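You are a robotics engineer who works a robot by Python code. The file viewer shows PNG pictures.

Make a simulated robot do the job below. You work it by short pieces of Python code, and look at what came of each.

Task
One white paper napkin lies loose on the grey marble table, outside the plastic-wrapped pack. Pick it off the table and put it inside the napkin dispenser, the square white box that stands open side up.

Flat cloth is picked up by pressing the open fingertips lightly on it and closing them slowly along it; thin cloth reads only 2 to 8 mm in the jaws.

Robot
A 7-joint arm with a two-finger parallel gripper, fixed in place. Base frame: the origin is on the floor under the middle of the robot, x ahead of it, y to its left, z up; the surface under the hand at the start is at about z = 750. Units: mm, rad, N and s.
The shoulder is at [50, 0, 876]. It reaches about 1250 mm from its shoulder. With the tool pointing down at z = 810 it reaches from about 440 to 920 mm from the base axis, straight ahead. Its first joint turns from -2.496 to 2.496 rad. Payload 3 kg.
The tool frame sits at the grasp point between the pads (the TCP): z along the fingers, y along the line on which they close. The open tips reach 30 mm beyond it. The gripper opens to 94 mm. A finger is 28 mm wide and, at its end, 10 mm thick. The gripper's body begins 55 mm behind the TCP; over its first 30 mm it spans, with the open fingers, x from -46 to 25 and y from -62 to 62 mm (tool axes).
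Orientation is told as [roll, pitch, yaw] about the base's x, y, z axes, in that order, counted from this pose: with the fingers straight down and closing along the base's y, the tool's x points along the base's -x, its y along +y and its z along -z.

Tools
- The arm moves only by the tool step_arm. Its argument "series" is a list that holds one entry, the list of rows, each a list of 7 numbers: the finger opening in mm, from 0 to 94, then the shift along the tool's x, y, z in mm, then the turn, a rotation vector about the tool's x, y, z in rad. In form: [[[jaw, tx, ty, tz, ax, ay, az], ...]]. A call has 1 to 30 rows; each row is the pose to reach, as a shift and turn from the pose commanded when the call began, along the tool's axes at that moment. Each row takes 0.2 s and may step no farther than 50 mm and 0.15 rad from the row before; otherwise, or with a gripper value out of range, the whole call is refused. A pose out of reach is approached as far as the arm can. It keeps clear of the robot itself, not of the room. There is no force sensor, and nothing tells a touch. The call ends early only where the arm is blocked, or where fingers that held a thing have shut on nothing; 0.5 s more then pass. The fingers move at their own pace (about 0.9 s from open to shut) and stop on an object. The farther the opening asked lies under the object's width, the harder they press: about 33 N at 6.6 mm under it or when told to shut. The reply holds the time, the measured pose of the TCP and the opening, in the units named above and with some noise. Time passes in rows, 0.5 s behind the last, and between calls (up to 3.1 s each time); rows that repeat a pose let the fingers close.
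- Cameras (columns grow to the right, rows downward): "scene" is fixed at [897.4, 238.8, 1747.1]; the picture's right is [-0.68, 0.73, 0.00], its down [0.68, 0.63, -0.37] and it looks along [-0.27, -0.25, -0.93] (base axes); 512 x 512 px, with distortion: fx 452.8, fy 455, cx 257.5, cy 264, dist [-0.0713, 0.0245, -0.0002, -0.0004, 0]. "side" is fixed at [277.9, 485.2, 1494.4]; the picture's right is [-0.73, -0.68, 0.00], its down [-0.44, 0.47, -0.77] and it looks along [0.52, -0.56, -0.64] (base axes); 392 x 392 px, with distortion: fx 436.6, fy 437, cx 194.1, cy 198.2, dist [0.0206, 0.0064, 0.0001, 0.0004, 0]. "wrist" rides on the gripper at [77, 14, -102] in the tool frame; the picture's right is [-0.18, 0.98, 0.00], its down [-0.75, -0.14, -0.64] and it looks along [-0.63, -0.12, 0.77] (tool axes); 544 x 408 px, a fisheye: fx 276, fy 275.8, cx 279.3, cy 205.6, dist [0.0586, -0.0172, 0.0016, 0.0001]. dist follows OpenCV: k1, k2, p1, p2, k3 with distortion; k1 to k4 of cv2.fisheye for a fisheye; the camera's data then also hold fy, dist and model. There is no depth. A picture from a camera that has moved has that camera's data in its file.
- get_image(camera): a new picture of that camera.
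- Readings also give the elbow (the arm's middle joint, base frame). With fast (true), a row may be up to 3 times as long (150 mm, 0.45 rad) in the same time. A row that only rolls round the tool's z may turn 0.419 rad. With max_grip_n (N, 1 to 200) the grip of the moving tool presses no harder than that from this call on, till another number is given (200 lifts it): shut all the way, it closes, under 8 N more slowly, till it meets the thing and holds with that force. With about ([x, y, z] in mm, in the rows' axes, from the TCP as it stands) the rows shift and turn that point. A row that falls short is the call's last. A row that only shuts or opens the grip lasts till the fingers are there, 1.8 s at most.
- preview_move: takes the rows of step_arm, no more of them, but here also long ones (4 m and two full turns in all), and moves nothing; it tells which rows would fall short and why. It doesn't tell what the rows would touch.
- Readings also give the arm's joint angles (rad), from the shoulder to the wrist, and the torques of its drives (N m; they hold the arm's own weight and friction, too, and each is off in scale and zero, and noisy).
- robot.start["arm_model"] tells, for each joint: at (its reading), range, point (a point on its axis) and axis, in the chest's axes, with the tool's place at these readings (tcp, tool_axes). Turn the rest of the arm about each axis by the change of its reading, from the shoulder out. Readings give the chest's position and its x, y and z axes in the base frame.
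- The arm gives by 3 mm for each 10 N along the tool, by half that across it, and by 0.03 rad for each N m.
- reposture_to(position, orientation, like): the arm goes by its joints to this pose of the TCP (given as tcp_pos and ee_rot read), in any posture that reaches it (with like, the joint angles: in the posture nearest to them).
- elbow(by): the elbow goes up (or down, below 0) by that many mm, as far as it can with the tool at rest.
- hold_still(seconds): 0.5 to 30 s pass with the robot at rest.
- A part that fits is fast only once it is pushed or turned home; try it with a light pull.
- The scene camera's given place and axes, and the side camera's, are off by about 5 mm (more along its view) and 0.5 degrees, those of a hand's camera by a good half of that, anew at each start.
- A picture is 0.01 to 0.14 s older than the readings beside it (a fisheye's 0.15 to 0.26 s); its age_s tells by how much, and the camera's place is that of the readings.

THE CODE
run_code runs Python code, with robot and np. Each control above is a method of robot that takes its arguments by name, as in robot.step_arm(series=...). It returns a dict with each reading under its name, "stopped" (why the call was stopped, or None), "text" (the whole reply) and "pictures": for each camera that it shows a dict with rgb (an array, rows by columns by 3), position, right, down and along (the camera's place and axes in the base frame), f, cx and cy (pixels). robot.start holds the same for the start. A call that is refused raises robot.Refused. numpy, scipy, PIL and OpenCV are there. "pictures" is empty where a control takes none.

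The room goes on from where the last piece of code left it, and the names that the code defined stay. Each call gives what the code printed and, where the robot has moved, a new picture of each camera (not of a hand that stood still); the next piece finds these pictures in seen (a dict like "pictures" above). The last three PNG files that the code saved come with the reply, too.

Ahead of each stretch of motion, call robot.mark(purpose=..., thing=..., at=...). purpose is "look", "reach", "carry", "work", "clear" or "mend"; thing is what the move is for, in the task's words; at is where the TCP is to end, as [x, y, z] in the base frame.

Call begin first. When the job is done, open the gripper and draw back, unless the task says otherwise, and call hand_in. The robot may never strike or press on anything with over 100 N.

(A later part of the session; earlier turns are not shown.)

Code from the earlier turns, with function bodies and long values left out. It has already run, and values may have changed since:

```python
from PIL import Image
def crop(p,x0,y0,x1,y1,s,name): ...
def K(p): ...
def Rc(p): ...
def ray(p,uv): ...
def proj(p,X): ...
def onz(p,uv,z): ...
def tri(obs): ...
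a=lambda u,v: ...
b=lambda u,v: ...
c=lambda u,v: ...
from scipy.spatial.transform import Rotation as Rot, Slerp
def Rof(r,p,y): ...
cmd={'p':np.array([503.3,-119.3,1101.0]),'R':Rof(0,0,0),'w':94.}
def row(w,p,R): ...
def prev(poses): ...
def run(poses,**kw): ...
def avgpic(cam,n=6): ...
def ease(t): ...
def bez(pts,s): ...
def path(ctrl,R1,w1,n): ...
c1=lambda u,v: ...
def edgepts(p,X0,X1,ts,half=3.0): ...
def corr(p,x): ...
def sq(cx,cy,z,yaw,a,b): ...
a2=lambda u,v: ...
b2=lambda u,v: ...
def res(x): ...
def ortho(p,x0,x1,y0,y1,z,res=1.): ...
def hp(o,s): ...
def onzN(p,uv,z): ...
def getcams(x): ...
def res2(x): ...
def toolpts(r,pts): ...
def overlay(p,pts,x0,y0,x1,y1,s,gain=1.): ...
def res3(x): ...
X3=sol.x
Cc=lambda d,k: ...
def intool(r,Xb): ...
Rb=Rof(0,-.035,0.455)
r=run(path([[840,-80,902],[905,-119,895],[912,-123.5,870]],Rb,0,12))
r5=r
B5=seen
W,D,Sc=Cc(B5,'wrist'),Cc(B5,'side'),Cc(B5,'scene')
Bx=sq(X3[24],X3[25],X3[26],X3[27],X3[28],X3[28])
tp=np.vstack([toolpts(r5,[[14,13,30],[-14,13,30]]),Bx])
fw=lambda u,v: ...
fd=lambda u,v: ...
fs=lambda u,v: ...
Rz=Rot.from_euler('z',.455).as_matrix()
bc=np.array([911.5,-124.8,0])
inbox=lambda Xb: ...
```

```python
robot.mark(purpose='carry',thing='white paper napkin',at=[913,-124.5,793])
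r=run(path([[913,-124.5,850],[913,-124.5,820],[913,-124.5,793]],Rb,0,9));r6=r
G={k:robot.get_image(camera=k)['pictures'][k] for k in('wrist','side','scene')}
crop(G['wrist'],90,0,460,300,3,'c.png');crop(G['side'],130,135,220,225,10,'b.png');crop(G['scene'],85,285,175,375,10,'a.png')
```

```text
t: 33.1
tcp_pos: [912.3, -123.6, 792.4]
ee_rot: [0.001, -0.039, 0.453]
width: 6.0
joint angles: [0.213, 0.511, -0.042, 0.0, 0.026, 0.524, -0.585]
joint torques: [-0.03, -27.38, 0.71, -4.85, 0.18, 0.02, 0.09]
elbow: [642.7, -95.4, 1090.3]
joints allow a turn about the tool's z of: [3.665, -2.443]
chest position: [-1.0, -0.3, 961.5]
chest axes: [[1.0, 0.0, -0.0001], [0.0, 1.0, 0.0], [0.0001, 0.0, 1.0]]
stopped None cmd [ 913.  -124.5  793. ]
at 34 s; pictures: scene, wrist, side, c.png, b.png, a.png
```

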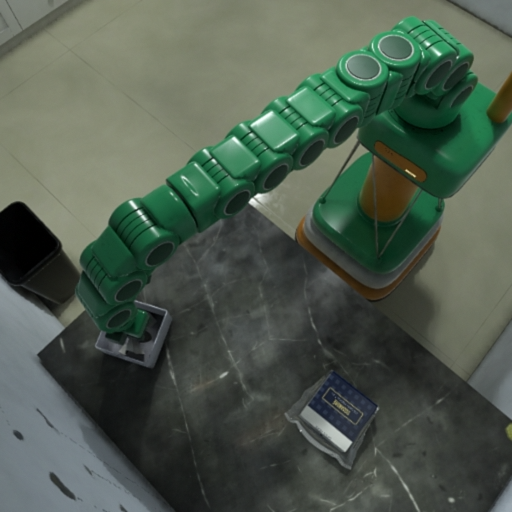

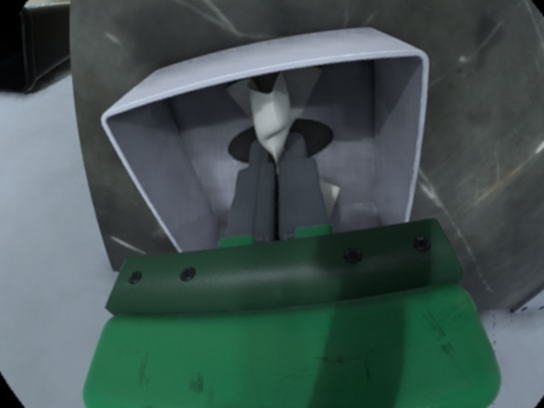

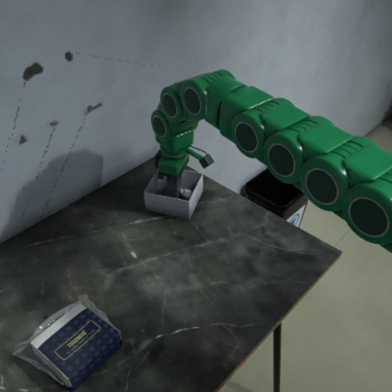

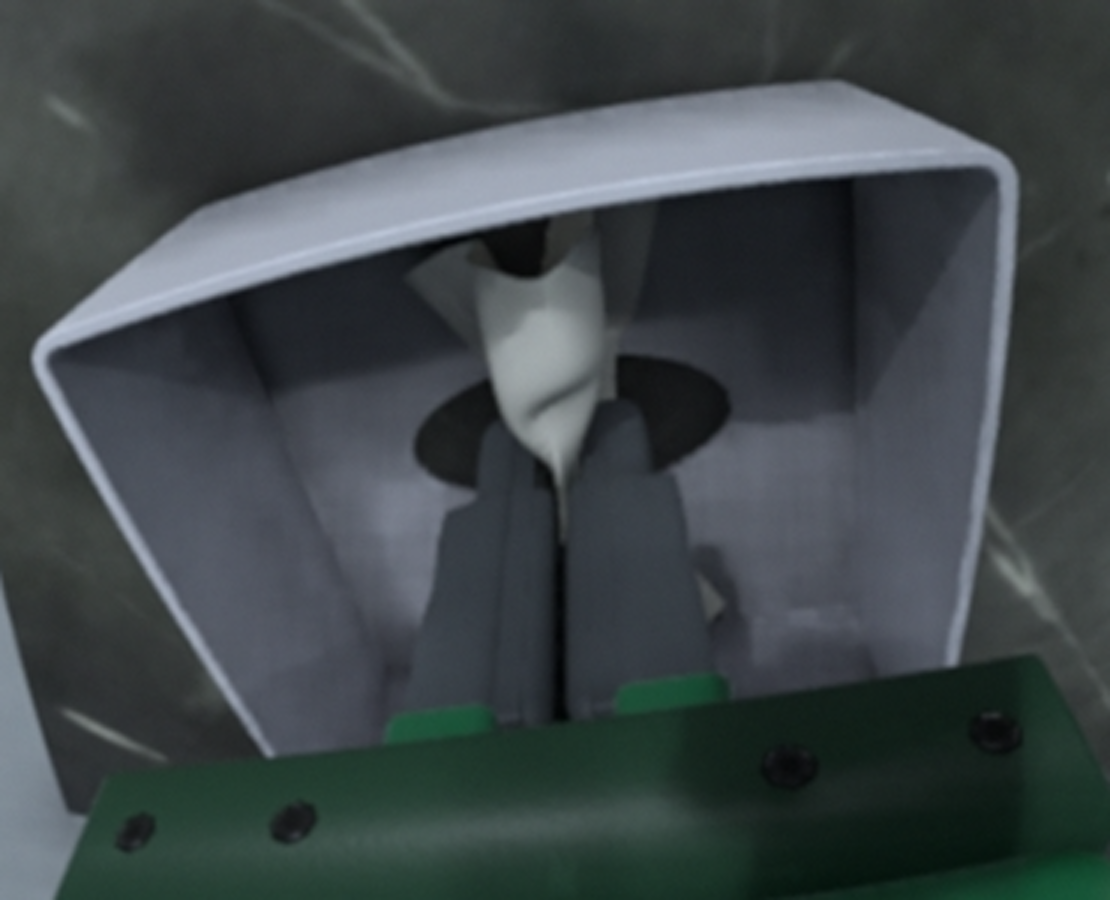

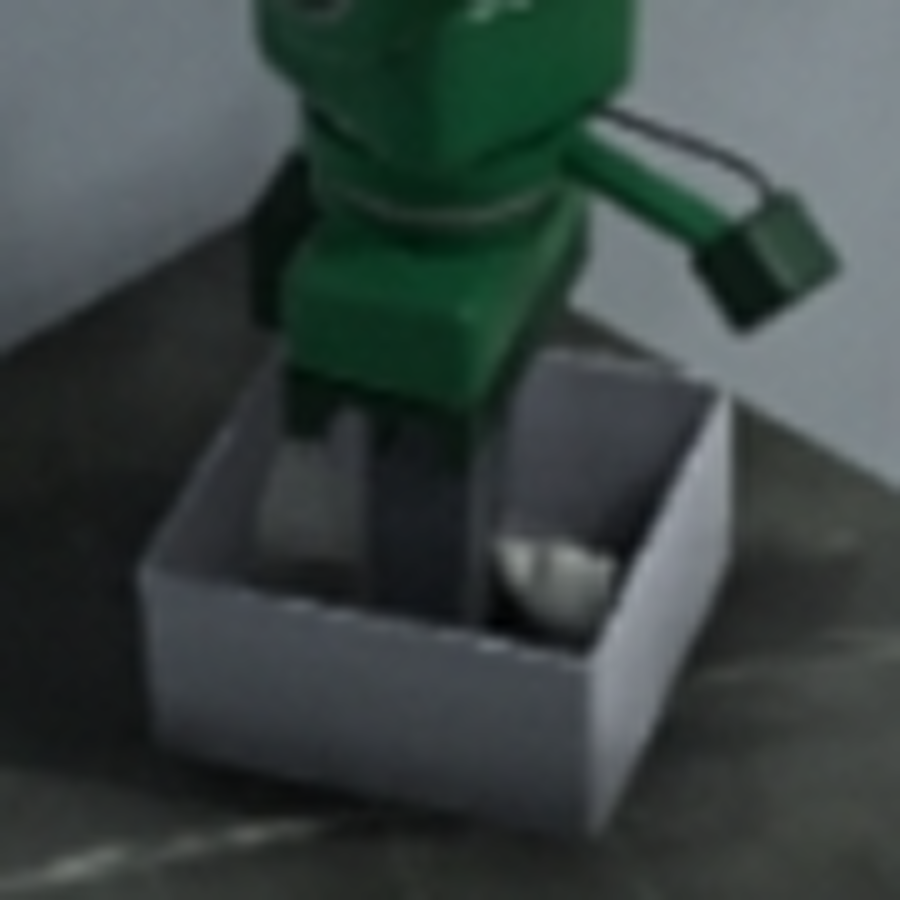

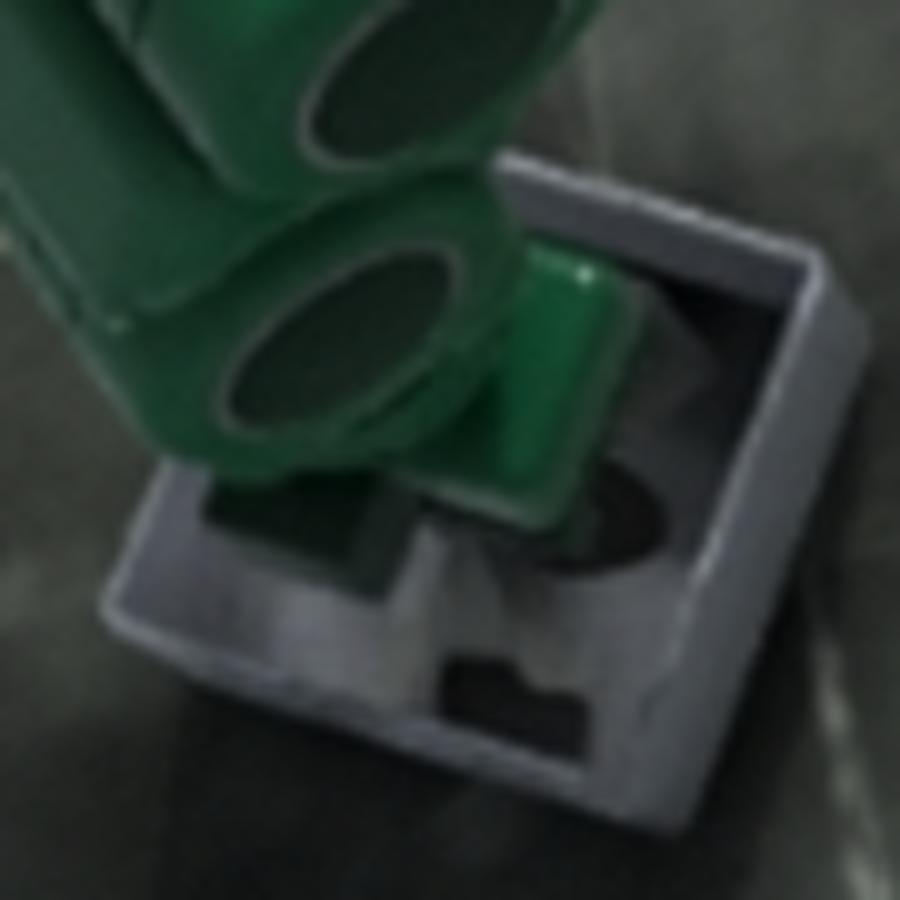

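```python
robot.mark(purpose='clear',thing='white paper napkin',at=[913,-124.5,793])
r=run([(w,cmd['p'],Rb) for w in (18,36,54)])
```

```text
t: 35.9
tcp_pos: [912.7, -123.7, 792.3]
ee_rot: [0.001, -0.039, 0.453]
width: 54.3
joint angles: [0.211, 0.513, -0.042, -0.002, 0.024, 0.527, -0.585]
joint torques: [0.72, -28.49, 0.48, -5.6, 0.11, 0.04, 0.01]
elbow: [644.8, -96.3, 1090.0]
joints allow a turn about the tool's z of: [3.665, -2.443]
chest position: [-1.0, -0.3, 961.5]
chest axes: [[1.0, 0.0, -0.0001], [0.0, 1.0, 0.0], [0.0001, 0.0, 1.0]]
stopped None cmd [ 913.  -124.5  793. ]
at 36 s; pictures: scene, wrist, side
```

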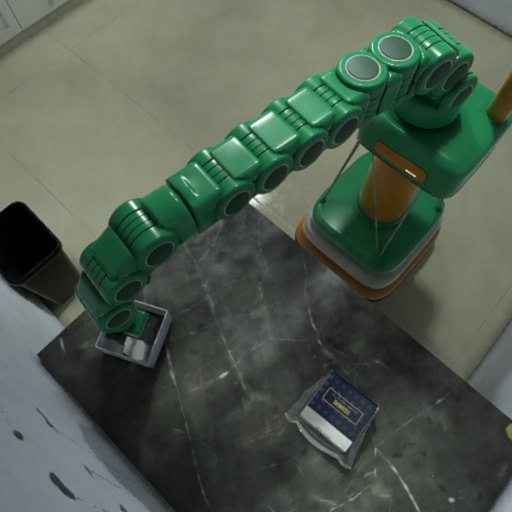

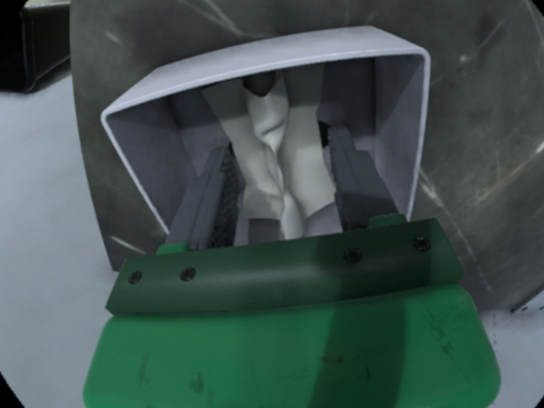

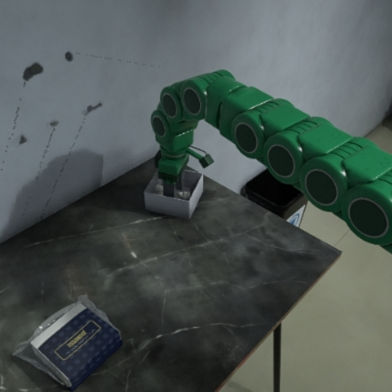

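```python
robot.mark(purpose='clear',thing='napkin dispenser',at=[850,-130,960])
ps=path([[913,-124.5,880],[913,-124.5,925],[850,-130,960]],Rb,54,11)
ps=[(54 if p[2]<880 else 94,p,R) for w,p,R in ps]
pv=prev(ps)
if 'every row' in pv['text']:
    r=run(ps)
    G={k:robot.get_image(camera=k)['pictures'][k] for k in('wrist','side','scene')}
    crop(G['wrist'],190,70,370,250,5,'c.png');crop(G['side'],130,135,220,225,10,'b.png');crop(G['scene'],85,285,175,375,10,'a.png')
```

```text
every row is in reach
t: 38.4
tcp_pos: [849.6, -130.8, 961.7]
ee_rot: [0.001, -0.039, 0.453]
width: 93.9
joint angles: [0.223, 0.367, -0.035, 0.117, 0.056, 0.513, -0.614]
joint torques: [0.88, -27.39, 0.55, -2.31, 0.06, -0.61, 0.08]
elbow: [582.9, -94.4, 1269.6]
joints allow a turn about the tool's z of: [3.84, -2.618]
chest position: [-1.0, -0.3, 961.5]
chest axes: [[1.0, 0.0, -0.0001], [0.0, 1.0, 0.0], [0.0001, 0.0, 1.0]]
stopped None cmd [ 850. -130.  960.]
at 38 s; pictures: scene, wrist, side, c.png, b.png, a.png
```

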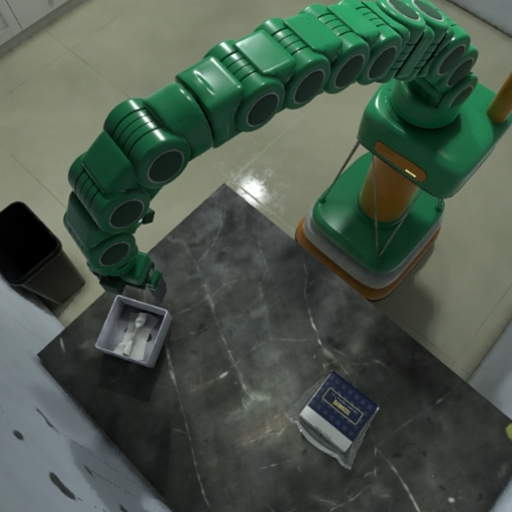

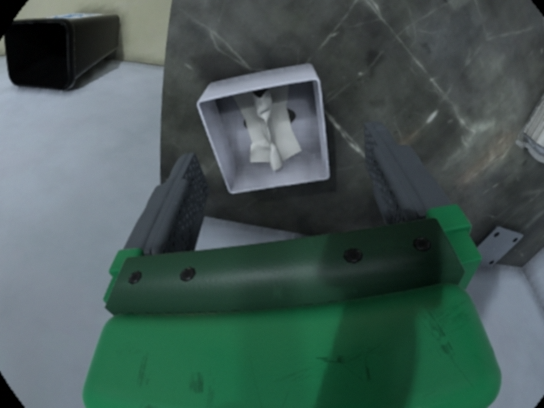

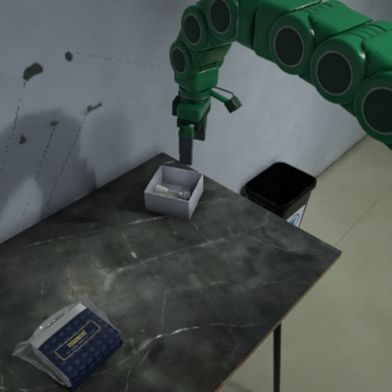

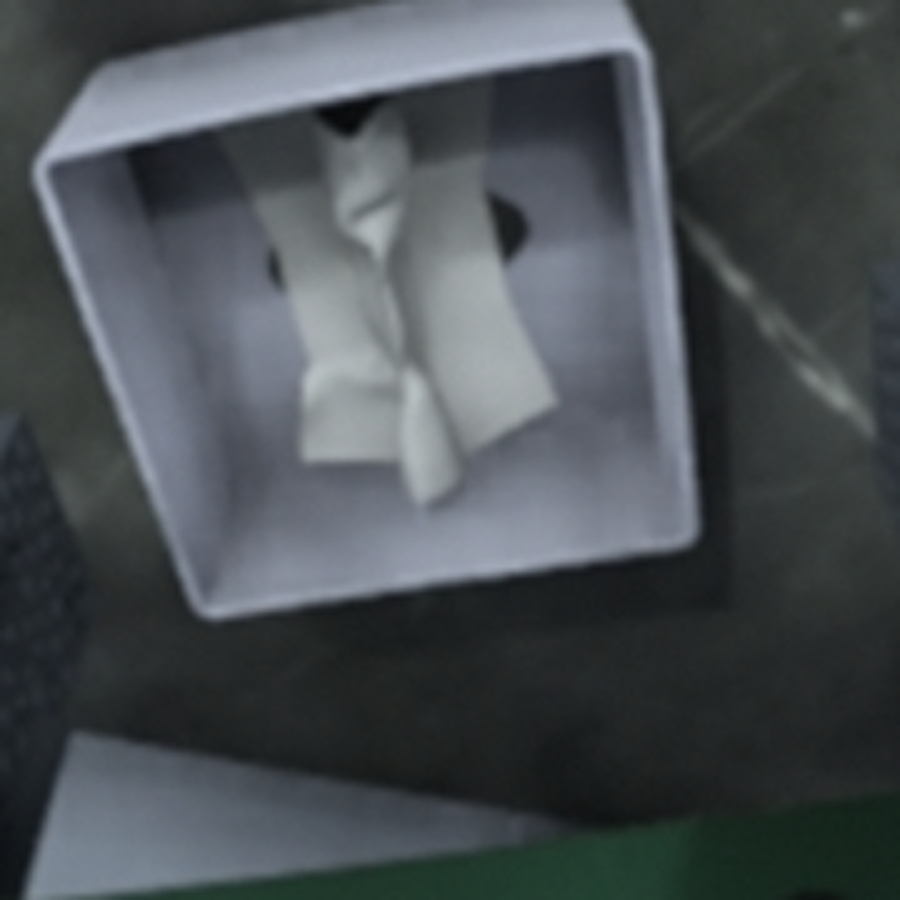

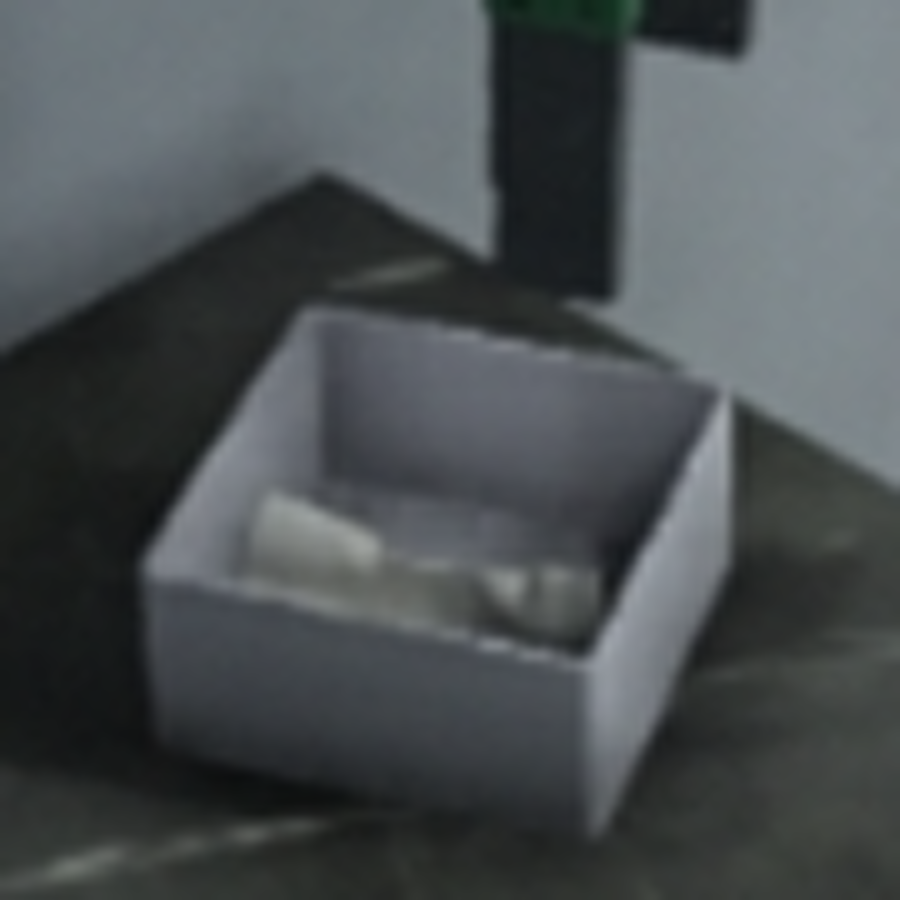

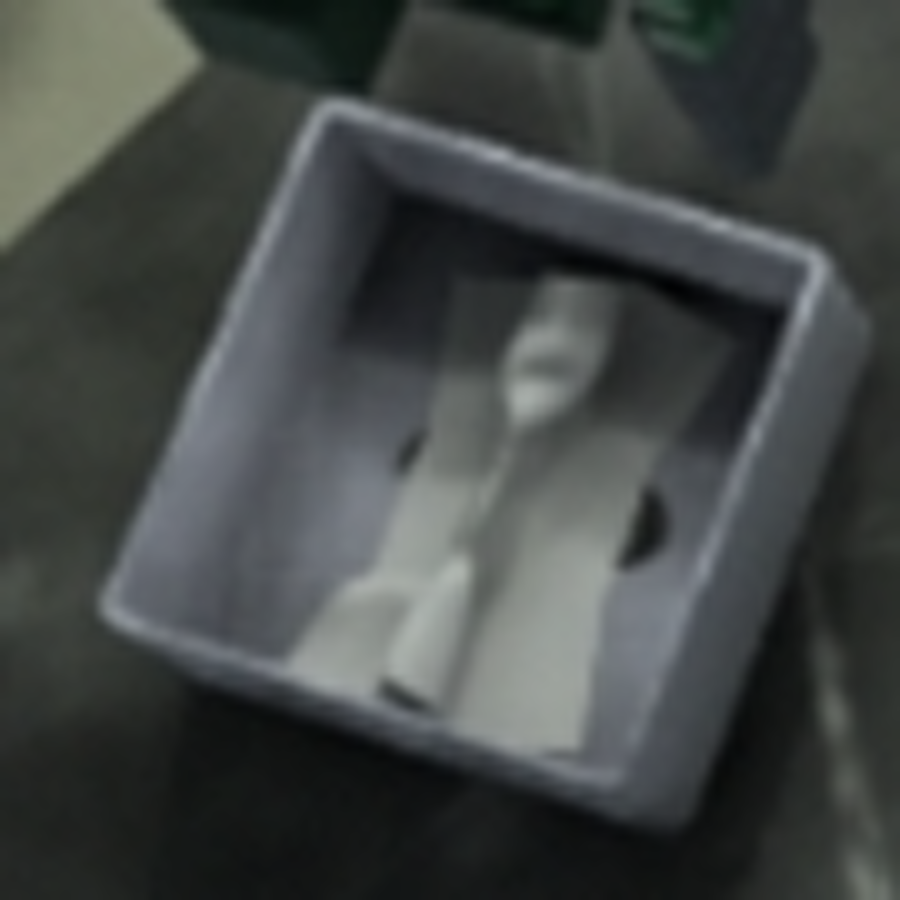

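Request:
hand_in()

```text
Handed in.
```

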